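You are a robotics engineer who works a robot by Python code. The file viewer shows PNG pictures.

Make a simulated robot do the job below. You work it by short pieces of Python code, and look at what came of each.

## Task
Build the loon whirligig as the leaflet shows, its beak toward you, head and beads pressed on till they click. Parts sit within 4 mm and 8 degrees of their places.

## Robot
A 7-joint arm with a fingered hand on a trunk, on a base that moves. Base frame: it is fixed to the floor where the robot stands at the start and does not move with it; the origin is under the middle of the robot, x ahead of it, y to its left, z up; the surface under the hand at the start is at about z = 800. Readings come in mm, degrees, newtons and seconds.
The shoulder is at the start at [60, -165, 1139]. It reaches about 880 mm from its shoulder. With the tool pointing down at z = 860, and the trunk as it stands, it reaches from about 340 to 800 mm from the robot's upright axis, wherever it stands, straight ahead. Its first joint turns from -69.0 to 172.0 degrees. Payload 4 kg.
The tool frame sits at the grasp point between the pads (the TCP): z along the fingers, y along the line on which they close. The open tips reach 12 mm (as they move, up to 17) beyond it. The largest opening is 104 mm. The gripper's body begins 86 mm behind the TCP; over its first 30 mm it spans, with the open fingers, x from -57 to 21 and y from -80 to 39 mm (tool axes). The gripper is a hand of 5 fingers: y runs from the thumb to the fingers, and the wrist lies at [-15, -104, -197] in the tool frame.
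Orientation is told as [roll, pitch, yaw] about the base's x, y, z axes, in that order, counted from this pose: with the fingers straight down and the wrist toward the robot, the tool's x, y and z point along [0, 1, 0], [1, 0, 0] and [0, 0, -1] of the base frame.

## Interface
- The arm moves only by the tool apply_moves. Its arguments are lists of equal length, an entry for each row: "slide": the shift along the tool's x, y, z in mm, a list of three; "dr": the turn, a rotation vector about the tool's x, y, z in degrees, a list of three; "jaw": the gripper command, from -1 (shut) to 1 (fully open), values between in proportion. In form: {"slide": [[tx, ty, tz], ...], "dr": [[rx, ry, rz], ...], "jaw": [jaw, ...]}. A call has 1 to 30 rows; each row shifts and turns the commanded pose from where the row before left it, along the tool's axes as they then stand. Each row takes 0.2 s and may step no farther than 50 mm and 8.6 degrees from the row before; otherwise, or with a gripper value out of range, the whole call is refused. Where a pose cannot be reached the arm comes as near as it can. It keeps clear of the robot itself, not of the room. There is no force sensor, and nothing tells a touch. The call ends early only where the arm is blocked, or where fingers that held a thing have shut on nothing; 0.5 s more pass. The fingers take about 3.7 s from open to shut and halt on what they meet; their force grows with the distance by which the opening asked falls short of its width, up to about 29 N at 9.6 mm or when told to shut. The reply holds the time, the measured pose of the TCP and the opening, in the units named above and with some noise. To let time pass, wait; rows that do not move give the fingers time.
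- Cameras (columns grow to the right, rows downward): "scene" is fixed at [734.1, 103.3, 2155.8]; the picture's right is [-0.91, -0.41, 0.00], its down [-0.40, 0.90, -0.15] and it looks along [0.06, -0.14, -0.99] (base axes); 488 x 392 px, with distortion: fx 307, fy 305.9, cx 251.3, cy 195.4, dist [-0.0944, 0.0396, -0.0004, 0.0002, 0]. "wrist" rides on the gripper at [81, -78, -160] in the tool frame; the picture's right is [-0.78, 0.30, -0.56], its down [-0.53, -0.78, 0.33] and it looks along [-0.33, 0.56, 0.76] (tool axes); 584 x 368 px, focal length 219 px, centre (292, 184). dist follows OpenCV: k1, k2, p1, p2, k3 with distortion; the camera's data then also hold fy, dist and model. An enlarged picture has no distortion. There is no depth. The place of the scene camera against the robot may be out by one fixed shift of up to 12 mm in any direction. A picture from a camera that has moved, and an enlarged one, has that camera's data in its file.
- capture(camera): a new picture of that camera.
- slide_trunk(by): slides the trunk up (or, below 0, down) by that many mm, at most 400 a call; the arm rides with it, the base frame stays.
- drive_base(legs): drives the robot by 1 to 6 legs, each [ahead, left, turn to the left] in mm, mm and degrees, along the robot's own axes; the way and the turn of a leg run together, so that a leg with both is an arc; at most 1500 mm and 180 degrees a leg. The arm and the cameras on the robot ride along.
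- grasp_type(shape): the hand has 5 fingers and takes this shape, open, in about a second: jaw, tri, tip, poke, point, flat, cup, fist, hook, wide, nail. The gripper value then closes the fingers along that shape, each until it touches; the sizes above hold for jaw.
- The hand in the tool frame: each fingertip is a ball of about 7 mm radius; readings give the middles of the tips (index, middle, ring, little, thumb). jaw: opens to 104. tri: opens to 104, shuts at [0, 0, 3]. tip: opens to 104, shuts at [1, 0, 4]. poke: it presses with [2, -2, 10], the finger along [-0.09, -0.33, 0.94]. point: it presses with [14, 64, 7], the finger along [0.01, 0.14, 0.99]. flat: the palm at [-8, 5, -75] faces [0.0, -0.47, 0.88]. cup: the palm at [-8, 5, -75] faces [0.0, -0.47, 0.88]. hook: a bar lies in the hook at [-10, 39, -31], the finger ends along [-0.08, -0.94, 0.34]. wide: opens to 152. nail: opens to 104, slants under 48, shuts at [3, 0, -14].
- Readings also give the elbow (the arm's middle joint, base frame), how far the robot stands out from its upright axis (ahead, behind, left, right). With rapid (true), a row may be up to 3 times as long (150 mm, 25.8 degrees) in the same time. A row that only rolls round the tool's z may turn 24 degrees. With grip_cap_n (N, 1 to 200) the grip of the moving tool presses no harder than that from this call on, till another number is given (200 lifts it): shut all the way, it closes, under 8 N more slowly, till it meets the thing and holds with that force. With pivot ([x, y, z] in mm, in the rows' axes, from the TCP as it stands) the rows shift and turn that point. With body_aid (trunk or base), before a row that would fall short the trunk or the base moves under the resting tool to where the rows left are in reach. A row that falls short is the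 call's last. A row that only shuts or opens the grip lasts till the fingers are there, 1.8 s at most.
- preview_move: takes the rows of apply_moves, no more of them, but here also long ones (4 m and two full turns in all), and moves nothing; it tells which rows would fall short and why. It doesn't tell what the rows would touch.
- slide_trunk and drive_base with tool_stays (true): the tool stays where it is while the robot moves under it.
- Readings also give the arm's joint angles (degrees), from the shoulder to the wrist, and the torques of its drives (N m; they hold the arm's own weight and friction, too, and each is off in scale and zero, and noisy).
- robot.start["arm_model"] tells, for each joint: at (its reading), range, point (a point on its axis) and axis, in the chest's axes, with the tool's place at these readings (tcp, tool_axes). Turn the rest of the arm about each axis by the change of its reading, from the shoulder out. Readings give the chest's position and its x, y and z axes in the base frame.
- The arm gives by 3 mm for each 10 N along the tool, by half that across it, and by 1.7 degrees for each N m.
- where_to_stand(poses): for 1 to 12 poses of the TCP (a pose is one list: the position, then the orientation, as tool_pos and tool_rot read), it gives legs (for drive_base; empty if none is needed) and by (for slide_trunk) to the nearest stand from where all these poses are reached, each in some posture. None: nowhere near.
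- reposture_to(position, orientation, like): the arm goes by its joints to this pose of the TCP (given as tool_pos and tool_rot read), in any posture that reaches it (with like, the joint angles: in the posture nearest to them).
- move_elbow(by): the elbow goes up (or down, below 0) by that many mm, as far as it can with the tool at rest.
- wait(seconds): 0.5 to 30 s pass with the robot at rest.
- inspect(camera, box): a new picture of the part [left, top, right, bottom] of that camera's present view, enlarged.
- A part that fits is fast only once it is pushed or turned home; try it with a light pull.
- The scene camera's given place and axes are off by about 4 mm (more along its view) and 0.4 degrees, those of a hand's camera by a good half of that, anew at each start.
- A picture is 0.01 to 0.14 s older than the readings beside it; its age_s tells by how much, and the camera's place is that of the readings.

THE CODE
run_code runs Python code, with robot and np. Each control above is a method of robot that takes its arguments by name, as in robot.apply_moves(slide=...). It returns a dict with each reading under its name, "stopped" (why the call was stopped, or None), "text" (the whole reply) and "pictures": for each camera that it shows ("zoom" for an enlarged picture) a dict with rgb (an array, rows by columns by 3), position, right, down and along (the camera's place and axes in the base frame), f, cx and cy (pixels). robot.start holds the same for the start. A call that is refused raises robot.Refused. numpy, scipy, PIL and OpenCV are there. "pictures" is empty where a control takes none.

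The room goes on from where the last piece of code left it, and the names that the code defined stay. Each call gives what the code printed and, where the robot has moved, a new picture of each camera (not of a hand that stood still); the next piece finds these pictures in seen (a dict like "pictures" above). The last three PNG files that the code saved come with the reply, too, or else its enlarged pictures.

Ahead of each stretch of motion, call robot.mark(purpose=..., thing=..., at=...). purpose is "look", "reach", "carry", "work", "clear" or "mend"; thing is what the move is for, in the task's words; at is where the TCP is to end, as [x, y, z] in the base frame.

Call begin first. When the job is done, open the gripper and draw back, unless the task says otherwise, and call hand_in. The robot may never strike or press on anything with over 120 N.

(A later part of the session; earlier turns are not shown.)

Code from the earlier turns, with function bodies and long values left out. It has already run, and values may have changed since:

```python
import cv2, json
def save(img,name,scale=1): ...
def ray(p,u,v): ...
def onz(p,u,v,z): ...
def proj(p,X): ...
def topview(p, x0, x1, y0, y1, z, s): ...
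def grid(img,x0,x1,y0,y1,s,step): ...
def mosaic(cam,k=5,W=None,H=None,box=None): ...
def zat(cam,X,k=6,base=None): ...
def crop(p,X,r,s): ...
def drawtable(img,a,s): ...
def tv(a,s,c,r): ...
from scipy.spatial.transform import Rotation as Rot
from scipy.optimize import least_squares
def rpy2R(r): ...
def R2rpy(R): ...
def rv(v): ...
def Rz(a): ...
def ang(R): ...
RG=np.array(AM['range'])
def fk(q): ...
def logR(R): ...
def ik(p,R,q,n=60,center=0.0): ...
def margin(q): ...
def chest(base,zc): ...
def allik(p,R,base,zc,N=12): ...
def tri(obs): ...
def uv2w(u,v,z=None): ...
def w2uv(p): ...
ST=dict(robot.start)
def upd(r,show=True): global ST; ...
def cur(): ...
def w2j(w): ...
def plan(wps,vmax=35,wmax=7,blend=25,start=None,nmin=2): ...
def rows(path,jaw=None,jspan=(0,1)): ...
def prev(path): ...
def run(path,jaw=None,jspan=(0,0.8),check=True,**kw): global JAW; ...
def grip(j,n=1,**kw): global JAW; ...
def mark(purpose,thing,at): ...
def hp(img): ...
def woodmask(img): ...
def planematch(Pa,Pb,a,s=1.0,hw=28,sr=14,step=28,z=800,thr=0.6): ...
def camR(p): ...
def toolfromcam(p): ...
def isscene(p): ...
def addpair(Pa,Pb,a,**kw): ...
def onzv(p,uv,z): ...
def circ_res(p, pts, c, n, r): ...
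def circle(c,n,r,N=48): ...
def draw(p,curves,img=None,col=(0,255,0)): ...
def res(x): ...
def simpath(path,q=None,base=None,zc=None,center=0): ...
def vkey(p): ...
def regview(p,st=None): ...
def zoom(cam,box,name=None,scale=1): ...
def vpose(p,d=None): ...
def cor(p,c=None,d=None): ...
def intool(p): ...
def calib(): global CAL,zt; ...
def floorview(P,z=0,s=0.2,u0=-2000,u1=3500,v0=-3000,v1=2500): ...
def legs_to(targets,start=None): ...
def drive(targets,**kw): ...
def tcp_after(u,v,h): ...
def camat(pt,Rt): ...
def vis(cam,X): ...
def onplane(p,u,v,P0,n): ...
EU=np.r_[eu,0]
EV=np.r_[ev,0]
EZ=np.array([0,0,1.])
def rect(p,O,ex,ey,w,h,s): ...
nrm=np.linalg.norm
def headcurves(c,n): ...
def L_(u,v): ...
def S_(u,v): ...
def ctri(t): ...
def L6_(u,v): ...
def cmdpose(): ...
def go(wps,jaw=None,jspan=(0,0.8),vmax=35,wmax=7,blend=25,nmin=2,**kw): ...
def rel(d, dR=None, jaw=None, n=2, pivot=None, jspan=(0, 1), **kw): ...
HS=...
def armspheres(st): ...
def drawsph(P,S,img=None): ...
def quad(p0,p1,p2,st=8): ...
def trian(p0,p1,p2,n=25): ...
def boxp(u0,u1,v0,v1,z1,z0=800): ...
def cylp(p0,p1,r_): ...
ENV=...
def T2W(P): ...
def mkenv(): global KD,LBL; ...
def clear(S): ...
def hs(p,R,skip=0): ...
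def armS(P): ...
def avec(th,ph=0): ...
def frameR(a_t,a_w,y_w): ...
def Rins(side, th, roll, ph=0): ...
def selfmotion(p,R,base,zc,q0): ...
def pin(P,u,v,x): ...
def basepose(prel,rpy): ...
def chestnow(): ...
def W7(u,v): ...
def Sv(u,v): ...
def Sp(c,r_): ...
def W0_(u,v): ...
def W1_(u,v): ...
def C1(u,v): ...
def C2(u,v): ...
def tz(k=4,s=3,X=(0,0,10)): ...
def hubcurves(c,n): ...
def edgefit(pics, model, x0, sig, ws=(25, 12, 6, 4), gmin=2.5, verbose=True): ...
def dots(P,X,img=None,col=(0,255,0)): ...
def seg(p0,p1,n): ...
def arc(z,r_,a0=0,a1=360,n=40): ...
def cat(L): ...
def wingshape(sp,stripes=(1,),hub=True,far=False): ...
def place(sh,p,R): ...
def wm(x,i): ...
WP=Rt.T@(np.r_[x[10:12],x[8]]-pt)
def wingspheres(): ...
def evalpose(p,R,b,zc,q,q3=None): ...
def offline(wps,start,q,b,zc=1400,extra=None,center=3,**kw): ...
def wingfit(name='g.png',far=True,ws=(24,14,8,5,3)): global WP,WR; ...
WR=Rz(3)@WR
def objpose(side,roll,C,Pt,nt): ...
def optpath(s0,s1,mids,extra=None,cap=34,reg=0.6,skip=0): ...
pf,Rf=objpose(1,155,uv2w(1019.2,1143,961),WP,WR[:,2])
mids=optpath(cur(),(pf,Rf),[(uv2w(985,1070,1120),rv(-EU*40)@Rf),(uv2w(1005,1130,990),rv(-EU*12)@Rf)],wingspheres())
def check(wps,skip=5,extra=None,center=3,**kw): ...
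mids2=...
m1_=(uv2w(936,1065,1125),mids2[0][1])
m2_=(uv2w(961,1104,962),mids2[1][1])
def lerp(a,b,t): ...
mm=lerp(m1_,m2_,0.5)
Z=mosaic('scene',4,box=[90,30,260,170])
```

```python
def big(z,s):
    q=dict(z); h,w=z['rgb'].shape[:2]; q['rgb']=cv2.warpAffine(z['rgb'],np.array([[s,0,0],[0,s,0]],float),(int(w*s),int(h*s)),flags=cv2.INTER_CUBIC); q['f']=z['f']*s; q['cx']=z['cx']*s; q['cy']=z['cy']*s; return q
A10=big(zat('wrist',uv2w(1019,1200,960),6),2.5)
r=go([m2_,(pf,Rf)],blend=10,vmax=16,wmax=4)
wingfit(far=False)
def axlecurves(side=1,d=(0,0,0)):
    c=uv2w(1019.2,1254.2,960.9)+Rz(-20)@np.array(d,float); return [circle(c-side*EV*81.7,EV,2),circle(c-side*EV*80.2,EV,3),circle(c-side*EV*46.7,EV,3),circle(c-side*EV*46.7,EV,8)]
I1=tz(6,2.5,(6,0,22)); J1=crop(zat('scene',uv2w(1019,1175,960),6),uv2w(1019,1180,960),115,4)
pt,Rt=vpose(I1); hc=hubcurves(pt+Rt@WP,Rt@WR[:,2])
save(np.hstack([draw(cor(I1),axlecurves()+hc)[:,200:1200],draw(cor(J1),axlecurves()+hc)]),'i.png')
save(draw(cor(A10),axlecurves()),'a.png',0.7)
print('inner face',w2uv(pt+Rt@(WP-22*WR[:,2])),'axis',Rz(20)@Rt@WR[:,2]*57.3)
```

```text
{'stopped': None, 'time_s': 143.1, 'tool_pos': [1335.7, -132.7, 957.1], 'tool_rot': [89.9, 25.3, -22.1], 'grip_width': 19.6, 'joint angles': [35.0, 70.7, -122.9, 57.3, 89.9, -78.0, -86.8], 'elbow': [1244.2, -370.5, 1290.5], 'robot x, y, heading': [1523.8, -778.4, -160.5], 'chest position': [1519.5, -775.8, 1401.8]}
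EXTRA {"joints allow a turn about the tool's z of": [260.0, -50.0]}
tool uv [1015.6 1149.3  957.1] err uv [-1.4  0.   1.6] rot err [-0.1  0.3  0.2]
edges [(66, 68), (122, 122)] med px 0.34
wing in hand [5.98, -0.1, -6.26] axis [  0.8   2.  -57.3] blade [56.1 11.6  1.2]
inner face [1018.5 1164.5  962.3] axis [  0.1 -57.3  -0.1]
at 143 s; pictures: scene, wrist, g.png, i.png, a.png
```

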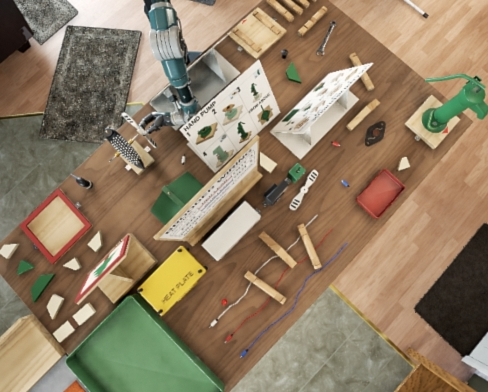

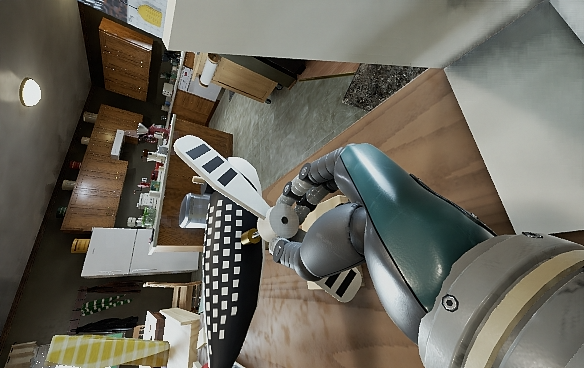

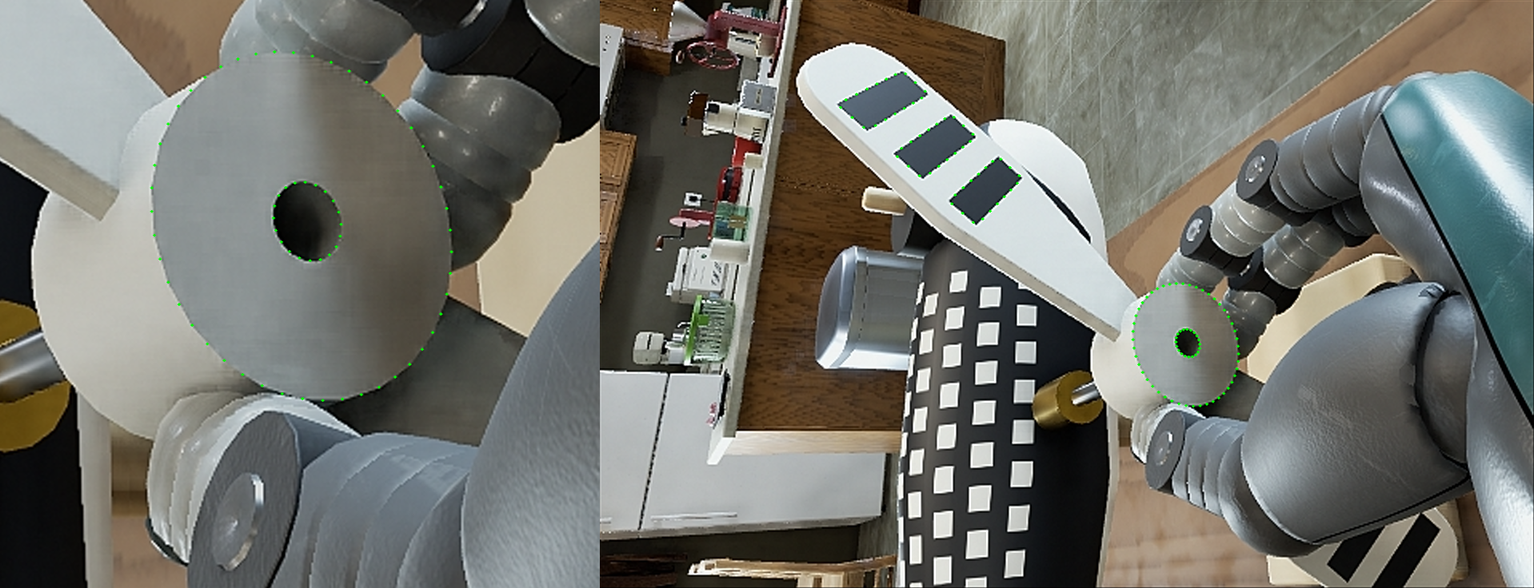

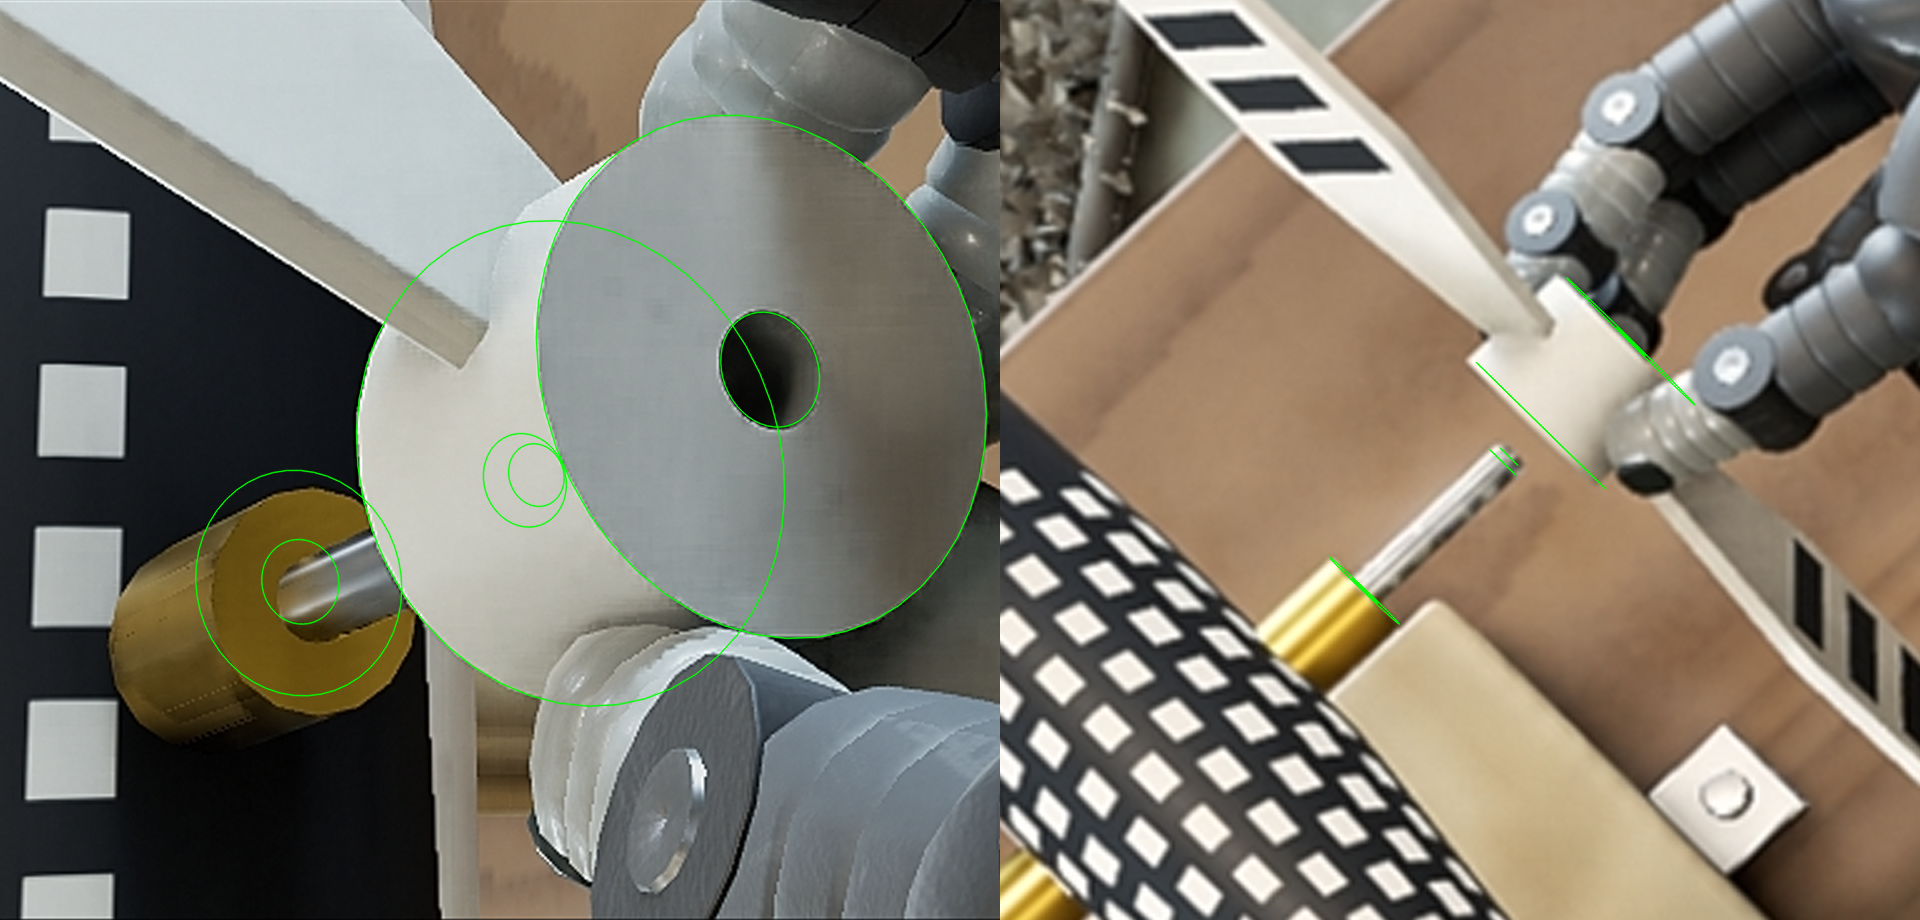

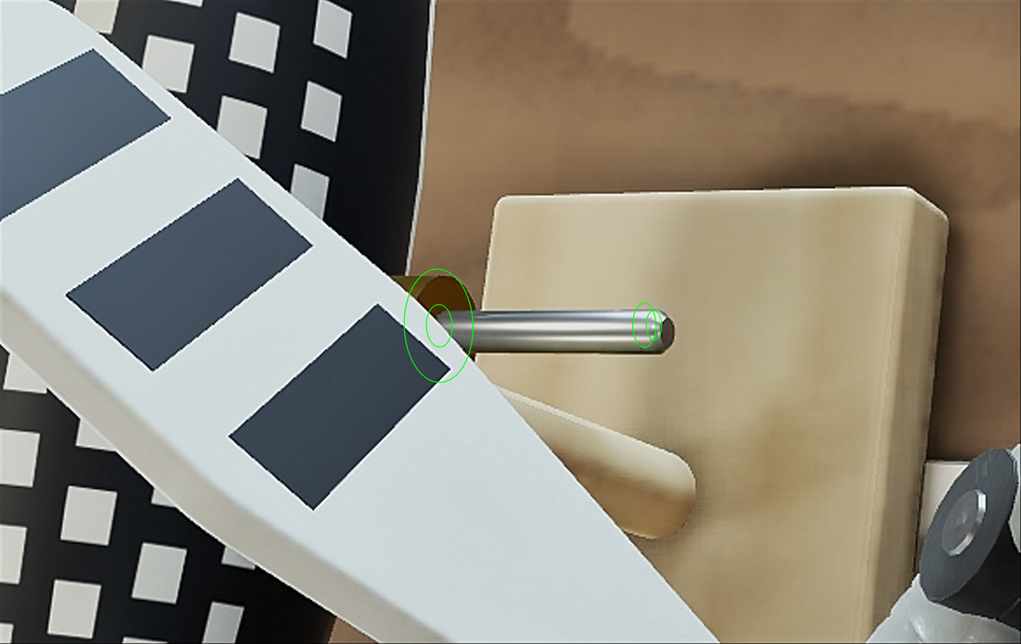

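```python
AXC=np.array([1019.2,1254.2,960.9])
def axlefit(P,side,d0,rng_=None,ws=(14,8,5,3),rs=8.0):
    # where the axle appears to be (shift du,dz) in this wrist picture, from the spacer's face
    Pc=cor(P); c0=uv2w(*AXC)-side*EV*46.7; e=Pc['position']-c0; e-=EV*(e@EV); e/=nrm(e); Rm=np.array([e,np.cross(EV,e),EV]).T
    sh=arc(0,rs,*(rng_ or (-125,125)),n=50)
    m=lambda x,i: place(sh,c0+EU*x[0]+EZ*x[1],Rm)
    x=edgefit([Pc],m,d0,[3,3],ws=ws,gmin=1.2); return x,dots(Pc,m(x,0)[0])
def wingoff(side,d0,name='i.png'):
    I=tz(6,2.5,(6,0,22)); Xs=uv2w(1019,1254-side*74,960); J=crop(zat('scene',Xs,6),Xs,115,4)
    d,img=axlefit(I,side,d0); pt,Rt=vpose(I); f=w2uv(pt+Rt@(WP-22*WR[:,2])); hc=hubcurves(pt+Rt@WP-EU*d[0]-EZ*d[1],Rt@WR[:,2])
    off=np.array([f[0]-AXC[0]-d[0],f[2]-AXC[2]-d[1]])
    print('axle seen shifted',np.round(d,2).tolist(),'hub off (u,z)',np.round(off,2).tolist(),'gap to tip',round(side*(AXC[1]-f[1])-81.9,1),'axis',Rz(20)@Rt@WR[:,2]*57.3)
    save(np.hstack([img[:,200:1200],draw(cor(J),axlecurves(side)+hc)]),name); return d,off
DA,off=wingoff(1,[-1.4,-1.3])
mark('work','left wing',pf+EV*42)
r=rel([-off[0],4.5,-off[1]],n=3)
DA,off=wingoff(1,DA)
```

```text
edges [(50, 50)] med px 0.44
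axle seen shifted [-1.27, -1.17] hub off (u,z) [0.59, 2.6] gap to tip 7.8 axis [  0.1 -57.3  -0.1]
{'stopped': None, 'time_s': 143.9, 'tool_pos': [1338.2, -128.6, 954.0], 'tool_rot': [89.9, 25.3, -22.2], 'grip_width': 19.6, 'joint angles': [33.9, 70.0, -122.8, 55.5, 90.7, -77.4, -87.8], 'elbow': [1247.4, -370.2, 1284.2], 'robot x, y, heading': [1523.8, -778.4, -160.5], 'chest position': [1519.6, -775.7, 1401.8]}
EXTRA {"joints allow a turn about the tool's z of": [250.0, -40.0]}
tool uv [1016.6 1154.1  954. ] moved [ 0.9  4.7 -3.1] turned [-0.   0.  -0.1]
edges [(49, 50)] med px 0.6
axle seen shifted [-0.76, -0.93] hub off (u,z) [0.14, -0.28] gap to tip 2.2 axis [  0.  -57.3  -0.1]
at 144 s; pictures: scene, wrist, i.png
```

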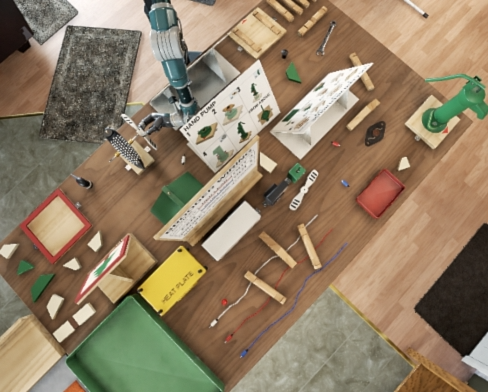

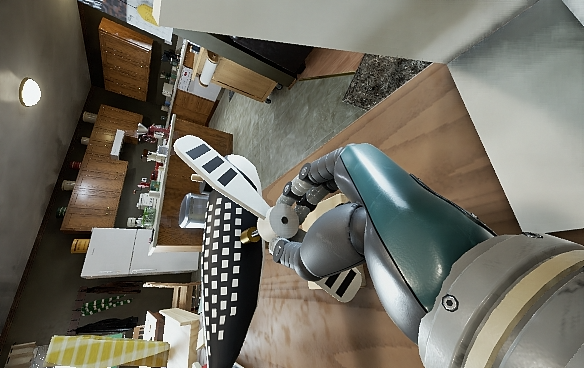

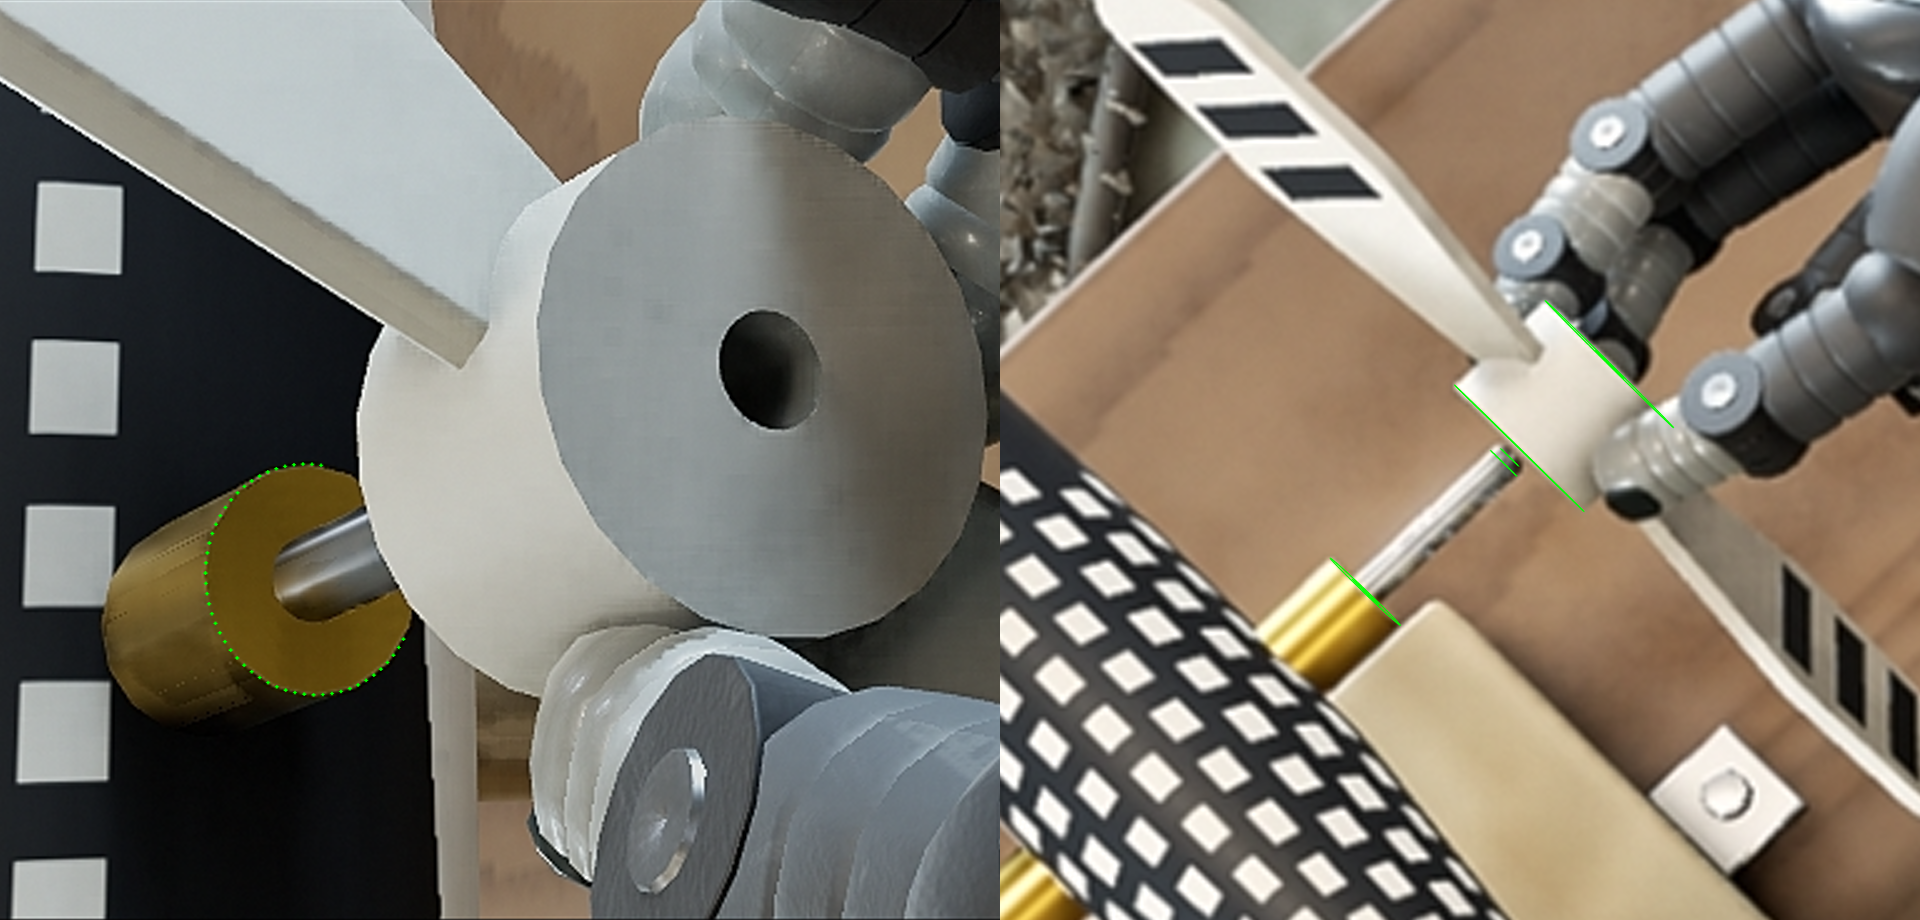

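```python
r=rel([0,8,0.2],n=4)
wingfit(far=False)
DA,off=wingoff(1,DA)
```

```text
{'stopped': None, 'time_s': 145.1, 'tool_pos': [1339.3, -120.2, 952.3], 'tool_rot': [89.9, 25.3, -22.1], 'grip_width': 19.5, 'joint angles': [32.7, 69.7, -122.6, 53.7, 91.4, -76.5, -89.1], 'elbow': [1245.6, -369.8, 1284.6], 'robot x, y, heading': [1523.8, -778.4, -160.4], 'chest position': [1519.5, -775.8, 1401.8]}
EXTRA {"joints allow a turn about the tool's z of": [250.0, -40.0]}
tool uv [1014.7 1162.3  952.3] moved [-1.8  8.3 -1.7] turned [ 0.  -0.   0.1]
edges [(66, 68), (122, 122)] med px 0.33
wing in hand [5.92, -0.14, -6.38] axis [ -0.2   2.3 -57.3] blade [56.1 11.7  0.3]
edges [(46, 50)] med px 0.57
axle seen shifted [-1.75, -1.76] hub off (u,z) [0.01, -0.22] gap to tip -5.9 axis [ -0.1 -57.3  -1.1]
at 145 s; pictures: scene, wrist, g.png, i.png
```

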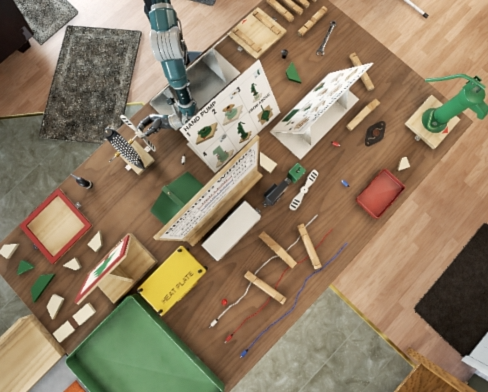

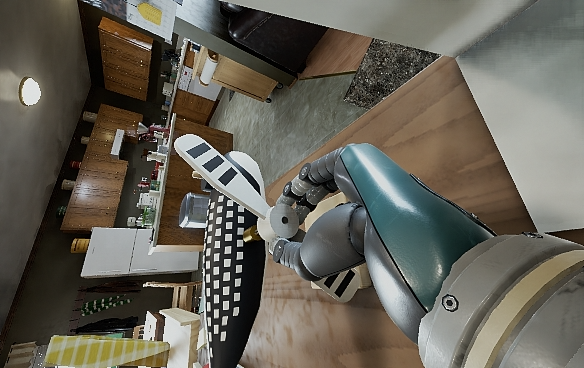

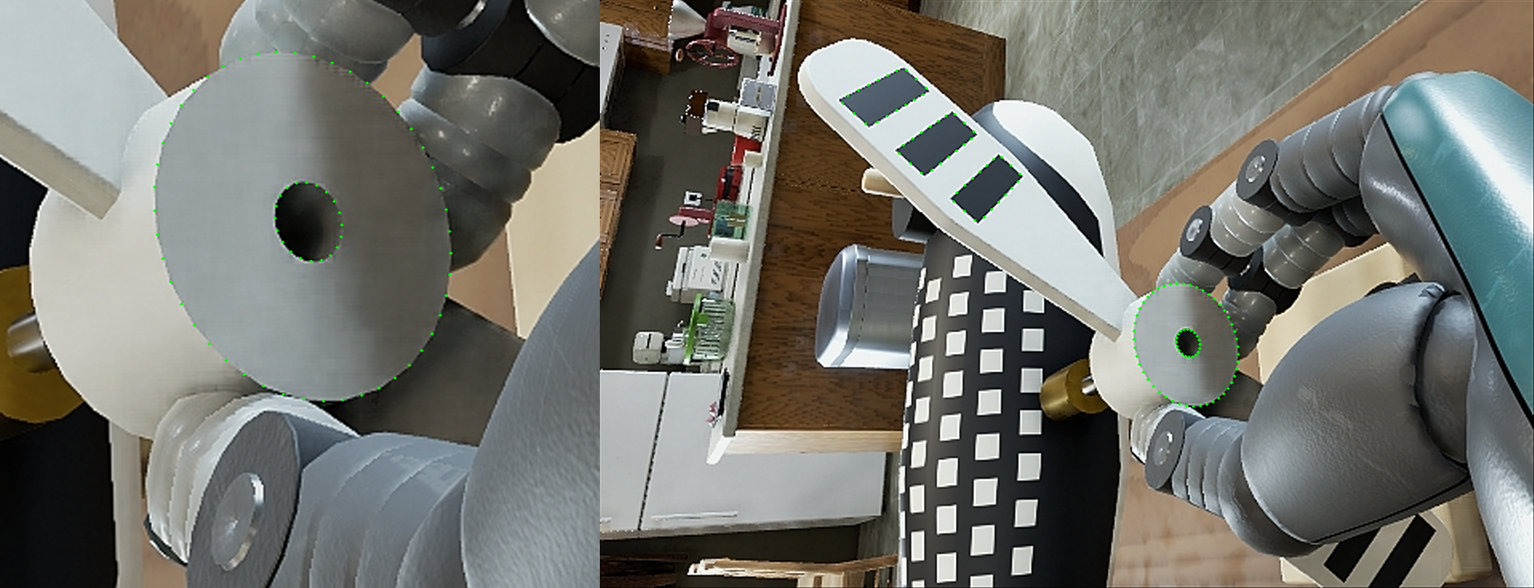

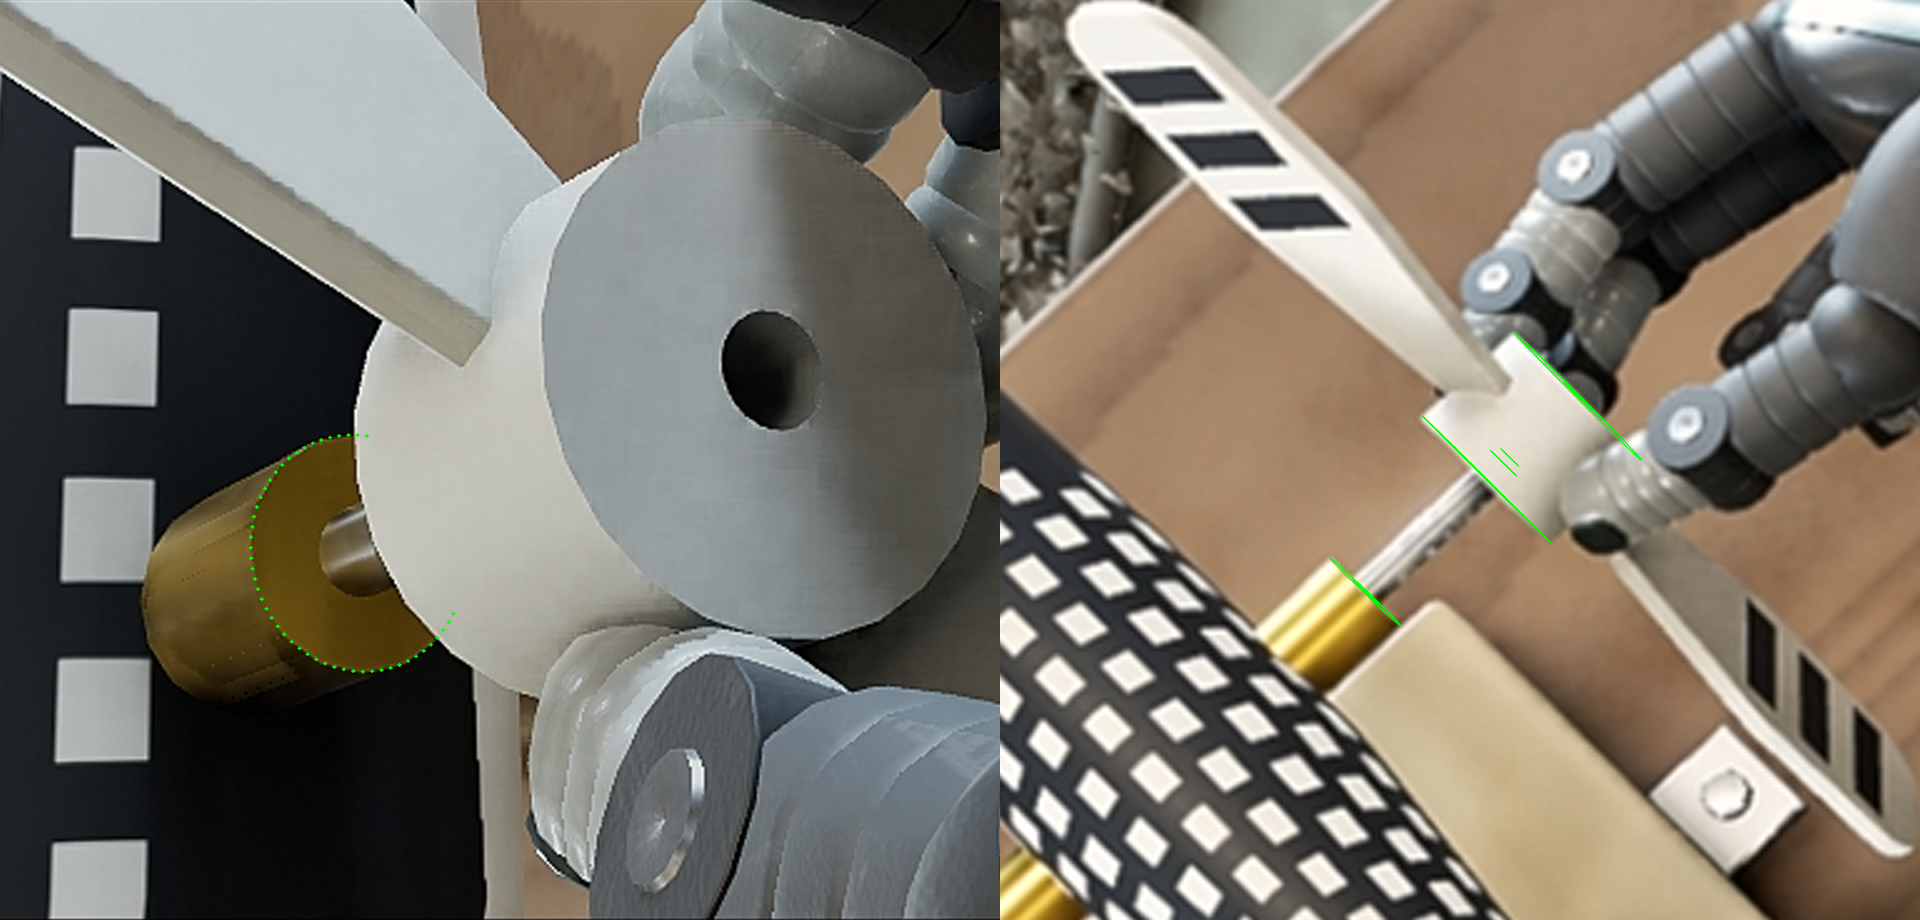

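```python
r=rel([0,28.8,-0.2],n=8)
wingfit(far=False)
def sview(X,r_=115,s=4): return crop(zat('scene',X,6),X,r_,s)
save(np.hstack([tz(6,2.5,(6,0,10))['rgb'][:,200:1200],draw(cor(sview(uv2w(1019,1180,960))),axlecurves())]),'i.png')
```

```text
{'stopped': None, 'time_s': 147.1, 'tool_pos': [1350.2, -94.2, 952.7], 'tool_rot': [89.9, 25.3, -22.2], 'grip_width': 19.5, 'joint angles': [28.1, 68.4, -121.7, 47.3, 94.3, -73.7, -93.9], 'elbow': [1253.5, -371.9, 1271.1], 'robot x, y, heading': [1523.8, -778.4, -160.5], 'chest position': [1519.8, -775.8, 1401.8]}
EXTRA {"joints allow a turn about the tool's z of": [230.0, -20.0]}
tool uv [1016.  1190.5  952.7] moved [ 1.4 28.2  0.4] turned [-0.   0.  -0.1]
edges [(57, 68), (117, 122)] med px 0.36
wing in hand [6.25, -0.19, -6.29] axis [  0.7   2.  -57.3] blade [56.  12.   1.1]
at 147 s; pictures: scene, wrist, g.png, i.png
```

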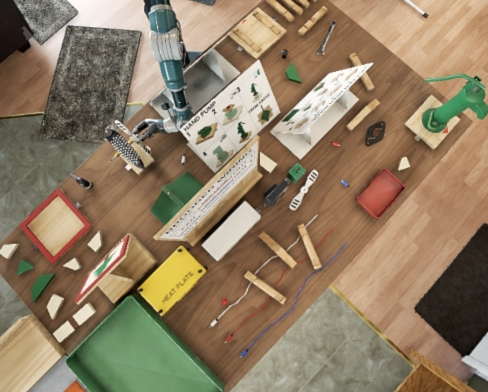

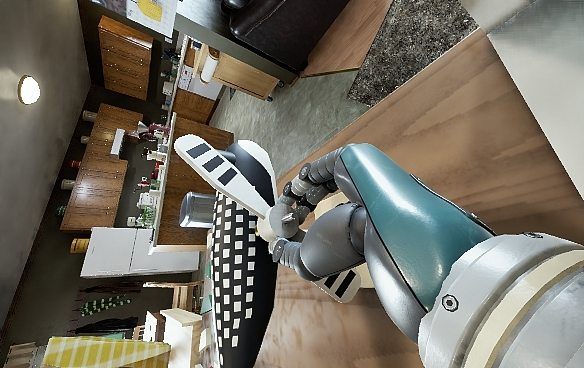

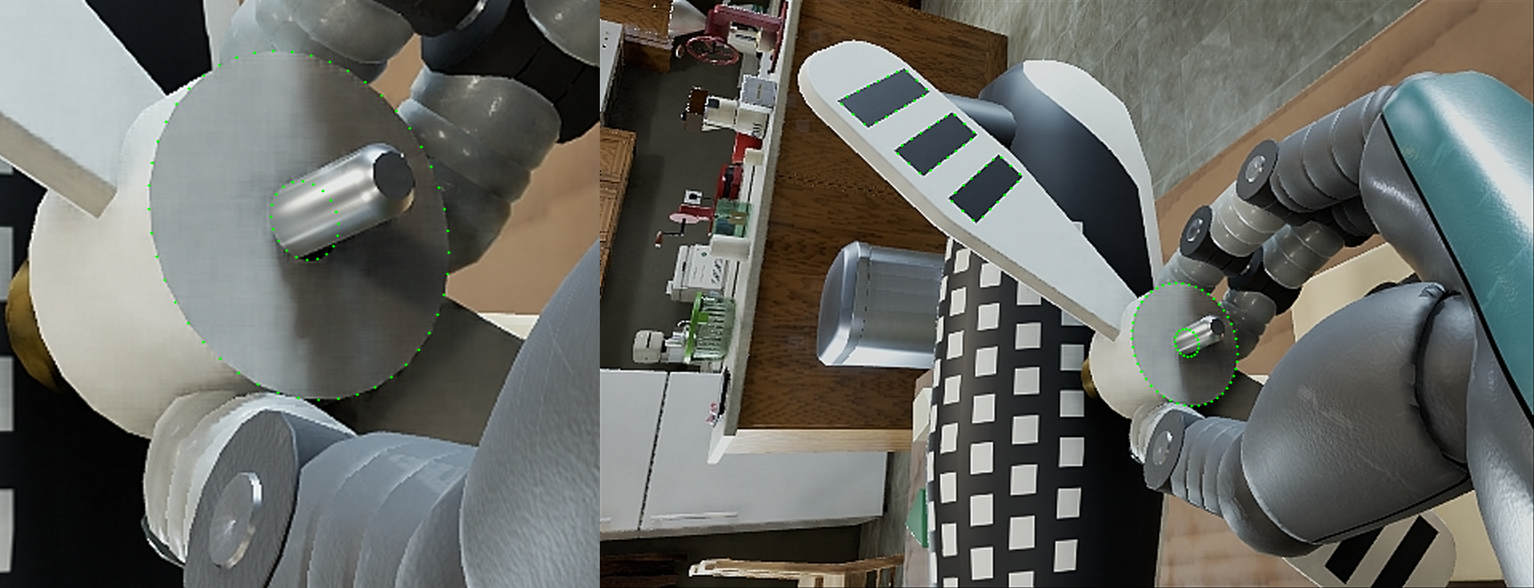

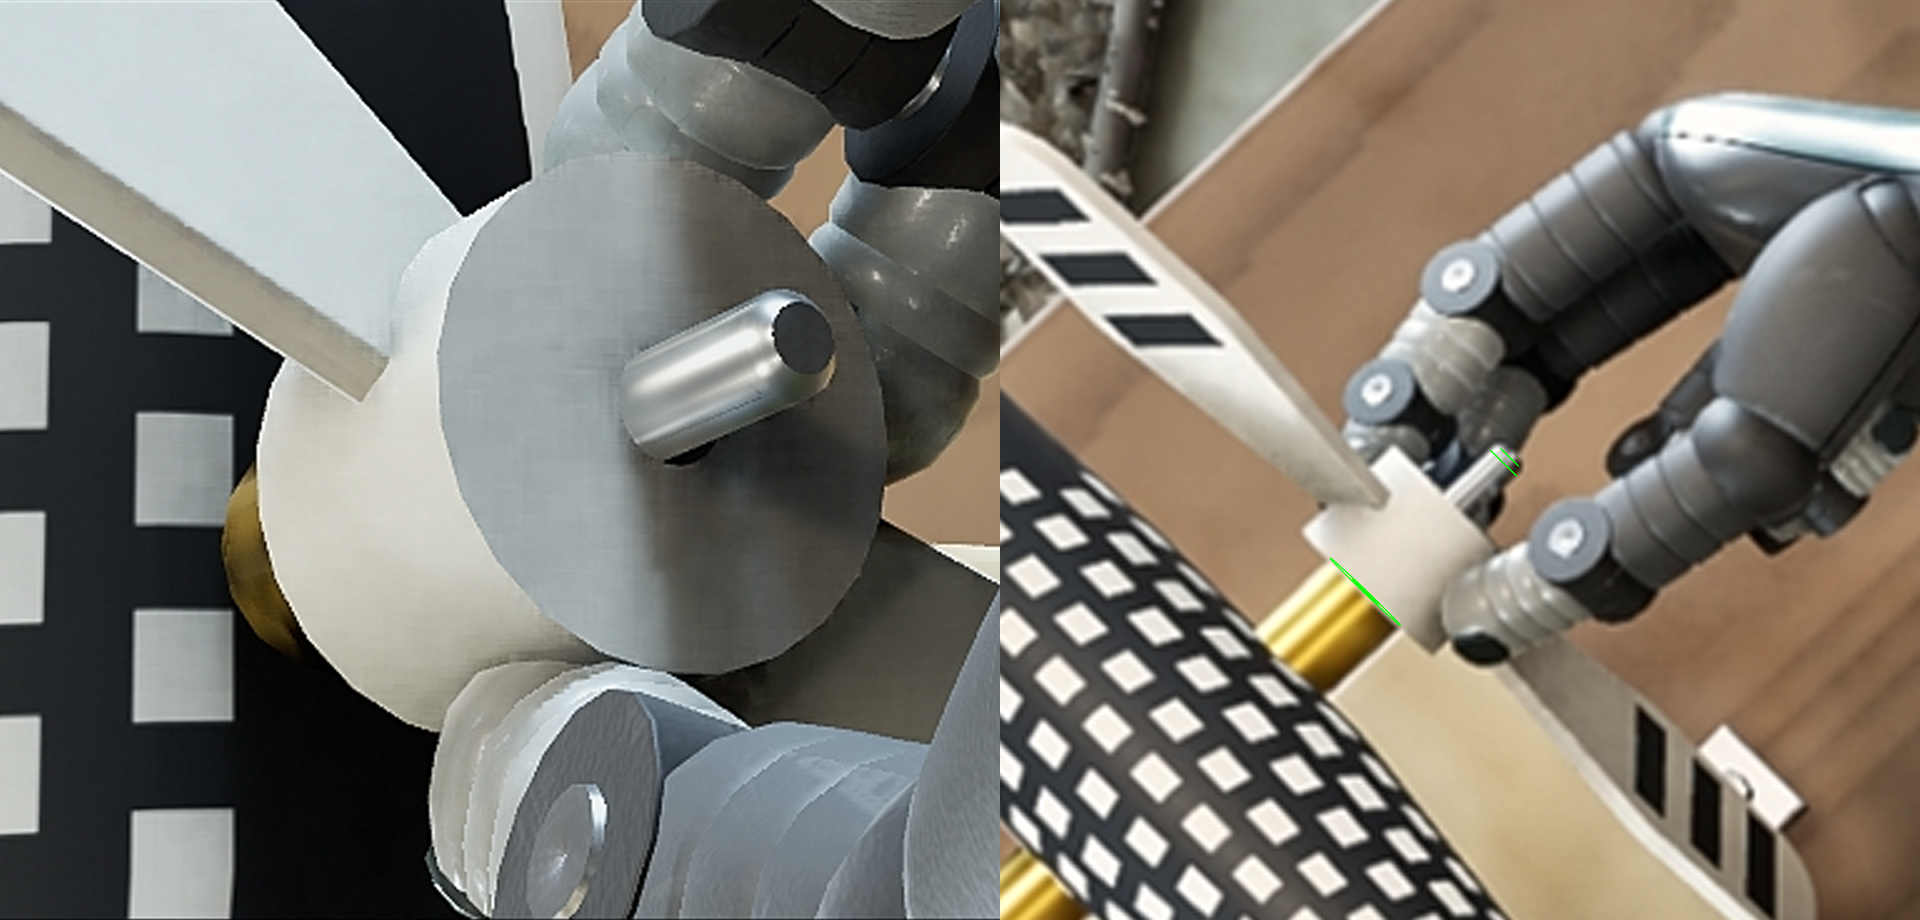

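```python
p,R=cur(); b_=Rz(20)@R@WR[:,0]; a0=np.degrees(np.arctan2(b_[0],b_[2])); print('blade from upright',a0)
pc,Rc_=cmdpose(); print(w2uv(pc),w2uv(p))
def about(pose,pv,w): return pose[0]+pose[1]@pv-rv(w)@pose[1]@pv,rv(w)@pose[1]
wps=[about((pc,Rc_),WP,-EV*a0*t) for t in (0.25,0.5,0.75,1)]
print(Rz(20)@wps[-1][1]@WR[:,0])
check(wps,blend=0,wmax=5,center=0,skip=7)
pe_,Re_=wps[-1]
for d in (0,20,40): print(d,clear(hs(pe_-EV*d,Re_,7)),w2uv(pe_-EV*d+Re_@[-15,-104,-197]))
```

```text
blade from upright 37.45807679567921
[1016.1 1190.8  952.8] [1016.  1190.5  952.7]
[-0. -0.  1.]
10 rows: would fall short: row 8 (row 8: the arm is stretched; short by 1.0 mm and 4.0 degrees; the last pose is in reach with the trunk moved by -100.0 mm; with body_aid the robot looks for a place from which the rows are in reach)
hand [20, 20, 20, 20, 20, 19, 18, 17, 17, 18] (17.9, 20, 'pleaf')
arm (-41.3, 4, 'leaf') margin,joint,row (2, 4, 9) q end [   8.6   44.6 -122.4    4.1  102.7  -91.7 -140. ]
0 (18.0, 20, 'pleaf') [915.9 997.7 911.2]
20 (11.0, 20, 'pleaf') [915.9 977.7 911.2]
40 (9.6, 20, 'pleaf') [915.9 957.7 911.2]
at 147 s; pictures: scene, wrist
```

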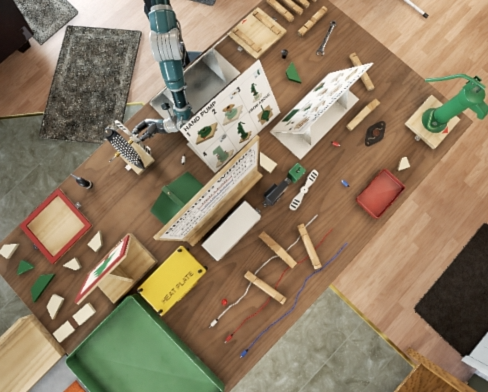

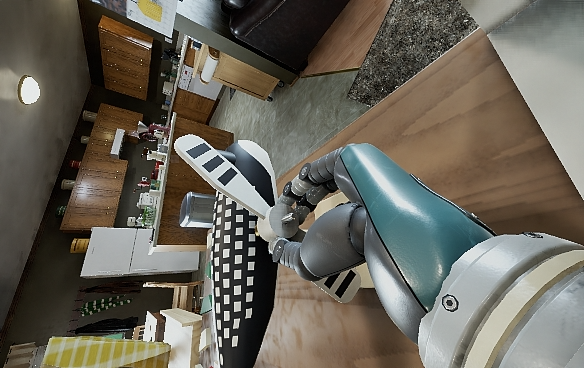

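```python
TRAV=([380,-380,1235],[10,0,90]); pe,Re=basepose(*TRAV)
mark('clear','left wing',pe)
r=grip(w2j(42))
r=go([(pc-EV*40,Rc_)],vmax=16)
save(np.hstack([tz(4,2.5,(6,0,40))['rgb'][:,200:1200],draw(cor(sview(uv2w(1019,1180,960))),axlecurves())]),'i.png')
A11=tz(6,2.5,(6,0,30))
check([m2_,m1_,(pe,Re)],blend=12,vmax=30,wmax=6.5,center=0)
```

```text
{'stopped': None, 'time_s': 148.8, 'tool_pos': [1350.2, -94.1, 952.5], 'tool_rot': [89.9, 25.3, -22.2], 'grip_width': 40.4, 'joint angles': [28.1, 68.4, -121.7, 47.3, 94.2, -73.6, -93.9], 'elbow': [1253.5, -371.9, 1271.1], 'robot x, y, heading': [1523.8, -778.4, -160.5], 'chest position': [1519.7, -775.6, 1401.8]}
EXTRA {"joints allow a turn about the tool's z of": [230.0, -20.0]}
[[8.0, 28.2, 5.0], [-9.4, 27.6, 4.0], [-25.2, -7.5, -57.0], [-37.0, -7.9, -63.2], [-0.5, -29.5, 2.5]]
{'stopped': None, 'time_s': 150.4, 'tool_pos': [1335.4, -132.5, 951.5], 'tool_rot': [90.2, 24.9, -22.0], 'grip_width': 40.4, 'joint angles': [33.1, 69.7, -121.2, 55.2, 90.0, -78.4, -87.8], 'elbow': [1244.3, -373.4, 1283.8], 'robot x, y, heading': [1523.8, -778.4, -160.5], 'chest position': [1519.5, -775.9, 1401.8]}
EXTRA {"joints allow a turn about the tool's z of": [250.0, -40.0]}
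tool uv [1015.3 1149.4  951.5] err uv [-0.8 -1.4 -1.3] rot err [ 0.2 -0.1  0.1]
29 rows: every row is in reach
hand [27, 27, 26, 25, 27, 25, 26, 24, 23, 31, 34, 50, 71, 86, 93, 98, 104, 110, 116, 122, 128, 135, 141, 148, 154, 161, 168, 172, 174] (23.3, 4, 'leaf')
arm (26.7, 0, 'pleaf') margin,joint,row (8, 6, 20) q end [ 74.8  88.7 -68.3  96.4 128.4 -97.5 -74.3]
at 150 s; pictures: scene, wrist, i.png
```

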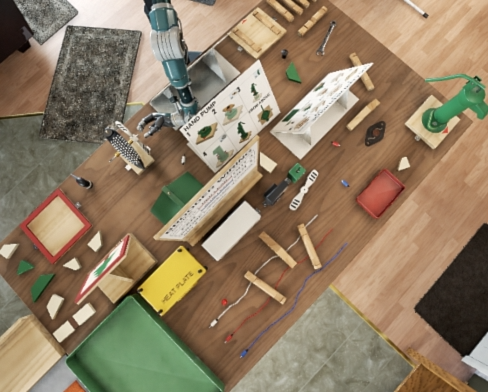

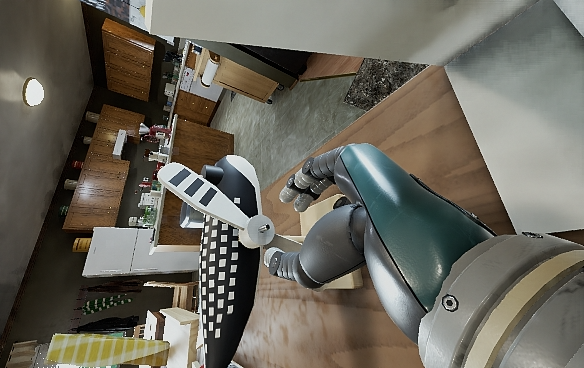

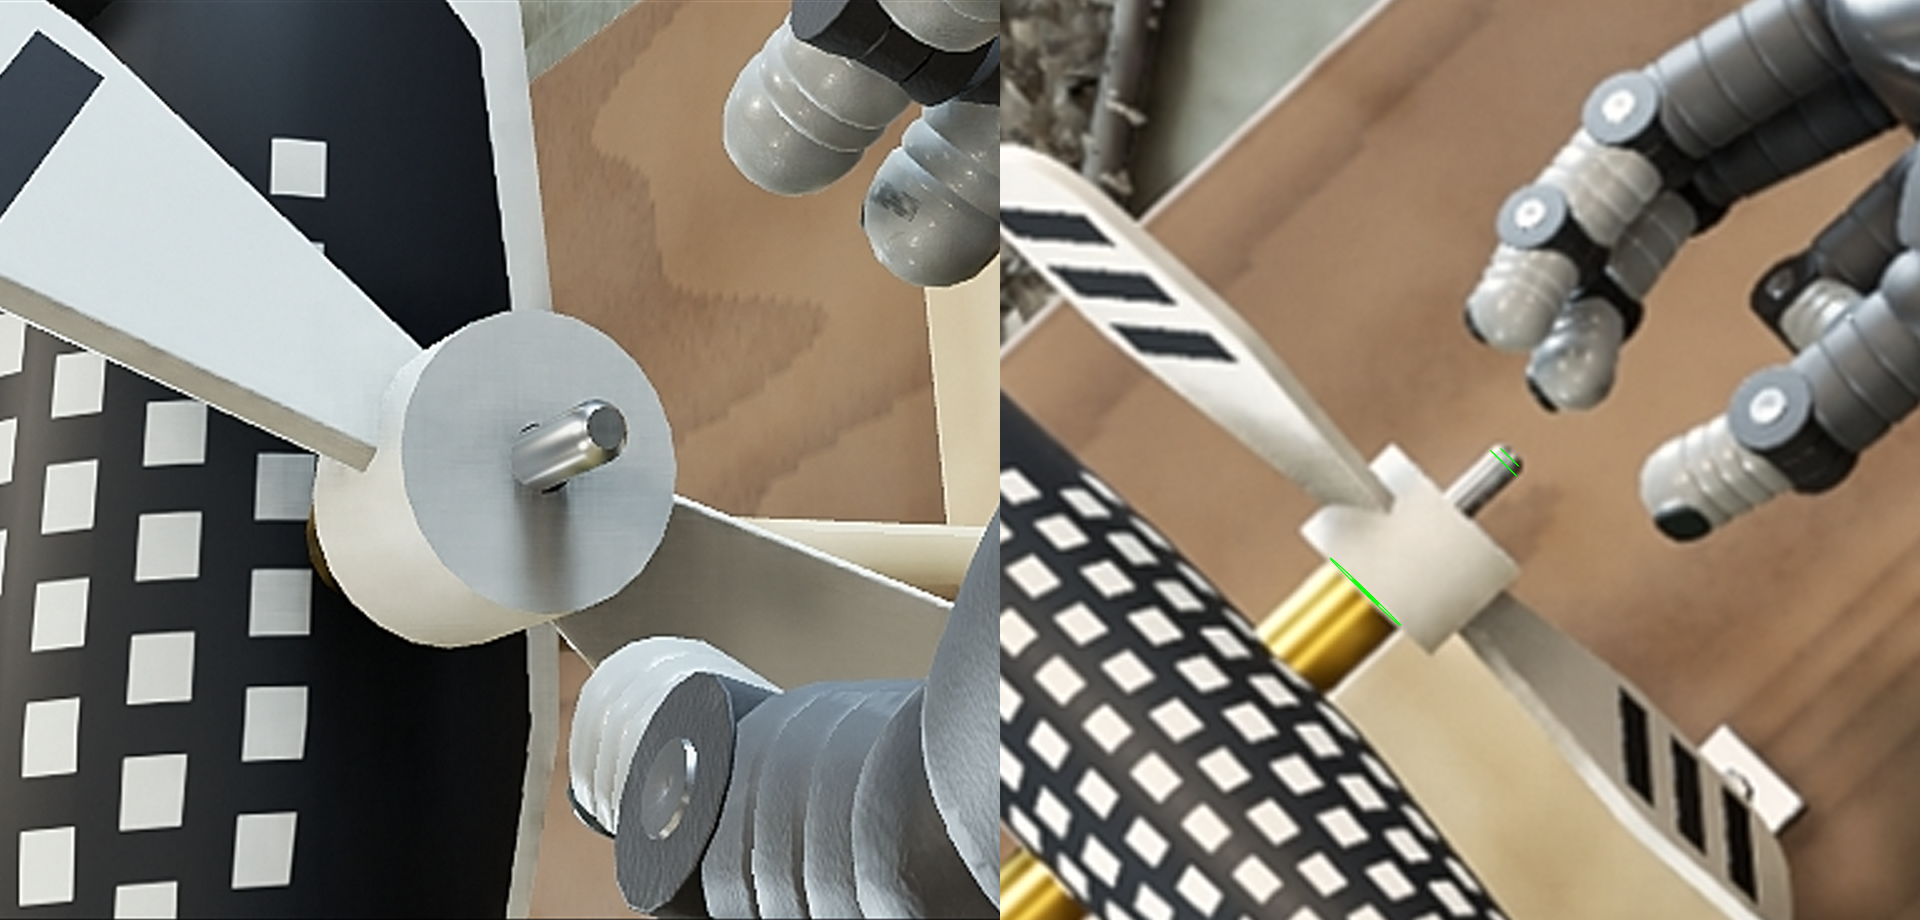

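```python
ENV['wingL']=np.vstack([circle((1019,v,961),(0,1,0),r_,int(r_)+8) for v in (1188,1204) for r_ in range(15,107,7)]); mkenv()
r=go([m2_,m1_,(pe,Re)],blend=12,vmax=30,wmax=6.5)
mark('reach','left bead',tcp_after(-290,1400,0))
r=drive([(1610,0,190),(1190,-430,90),(0,-430,90),(-440,0,0),(-290,1400,0)])
```

```text
{'stopped': None, 'time_s': 157.2, 'tool_pos': [1038.7, -545.2, 1234.7], 'tool_rot': [10.2, 0.1, -70.4], 'grip_width': 40.1, 'joint angles': [71.3, 85.3, -65.1, 93.0, 126.9, -98.7, -74.1], 'elbow': [1253.0, -347.4, 1393.3], 'robot x, y, heading': [1523.8, -778.4, -160.5], 'chest position': [1519.4, -777.1, 1400.0]}
EXTRA {"joints allow a turn about the tool's z of": [150.0, -30.0]}
tool uv [ 878.3  660.  1234.7] err uv [-0.7  1.7 -0.3] rot err [ 0.2 -0.1  0.1]
[[186.1, 611.3, -9.5], [282.9, 623.6, -100.0], [408.4, 1117.7, 0.0], [227.1, 644.5, -90.0], [621.4, 1263.5, 0.0]]
{'stopped': None, 'time_s': 181.5, 'tool_pos': [559.9, 170.1, 1237.5], 'tool_rot': [10.2, 0.3, 90.7], 'grip_width': 40.1, 'joint angles': [71.1, 83.8, -65.4, 89.8, 126.4, -99.6, -75.6], 'elbow': [303.3, 49.1, 1392.1], 'robot x, y, heading': [184.6, 546.2, 0.6], 'chest position': [172.7, 552.2, 1401.2]}
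EXTRA {'cut short': 'leg 2, 4'}
base uv [-298.5 1391.9    0.6] tool uv [ 183.  1167.5 1237.5]
at 182 s; pictures: scene, wrist
```

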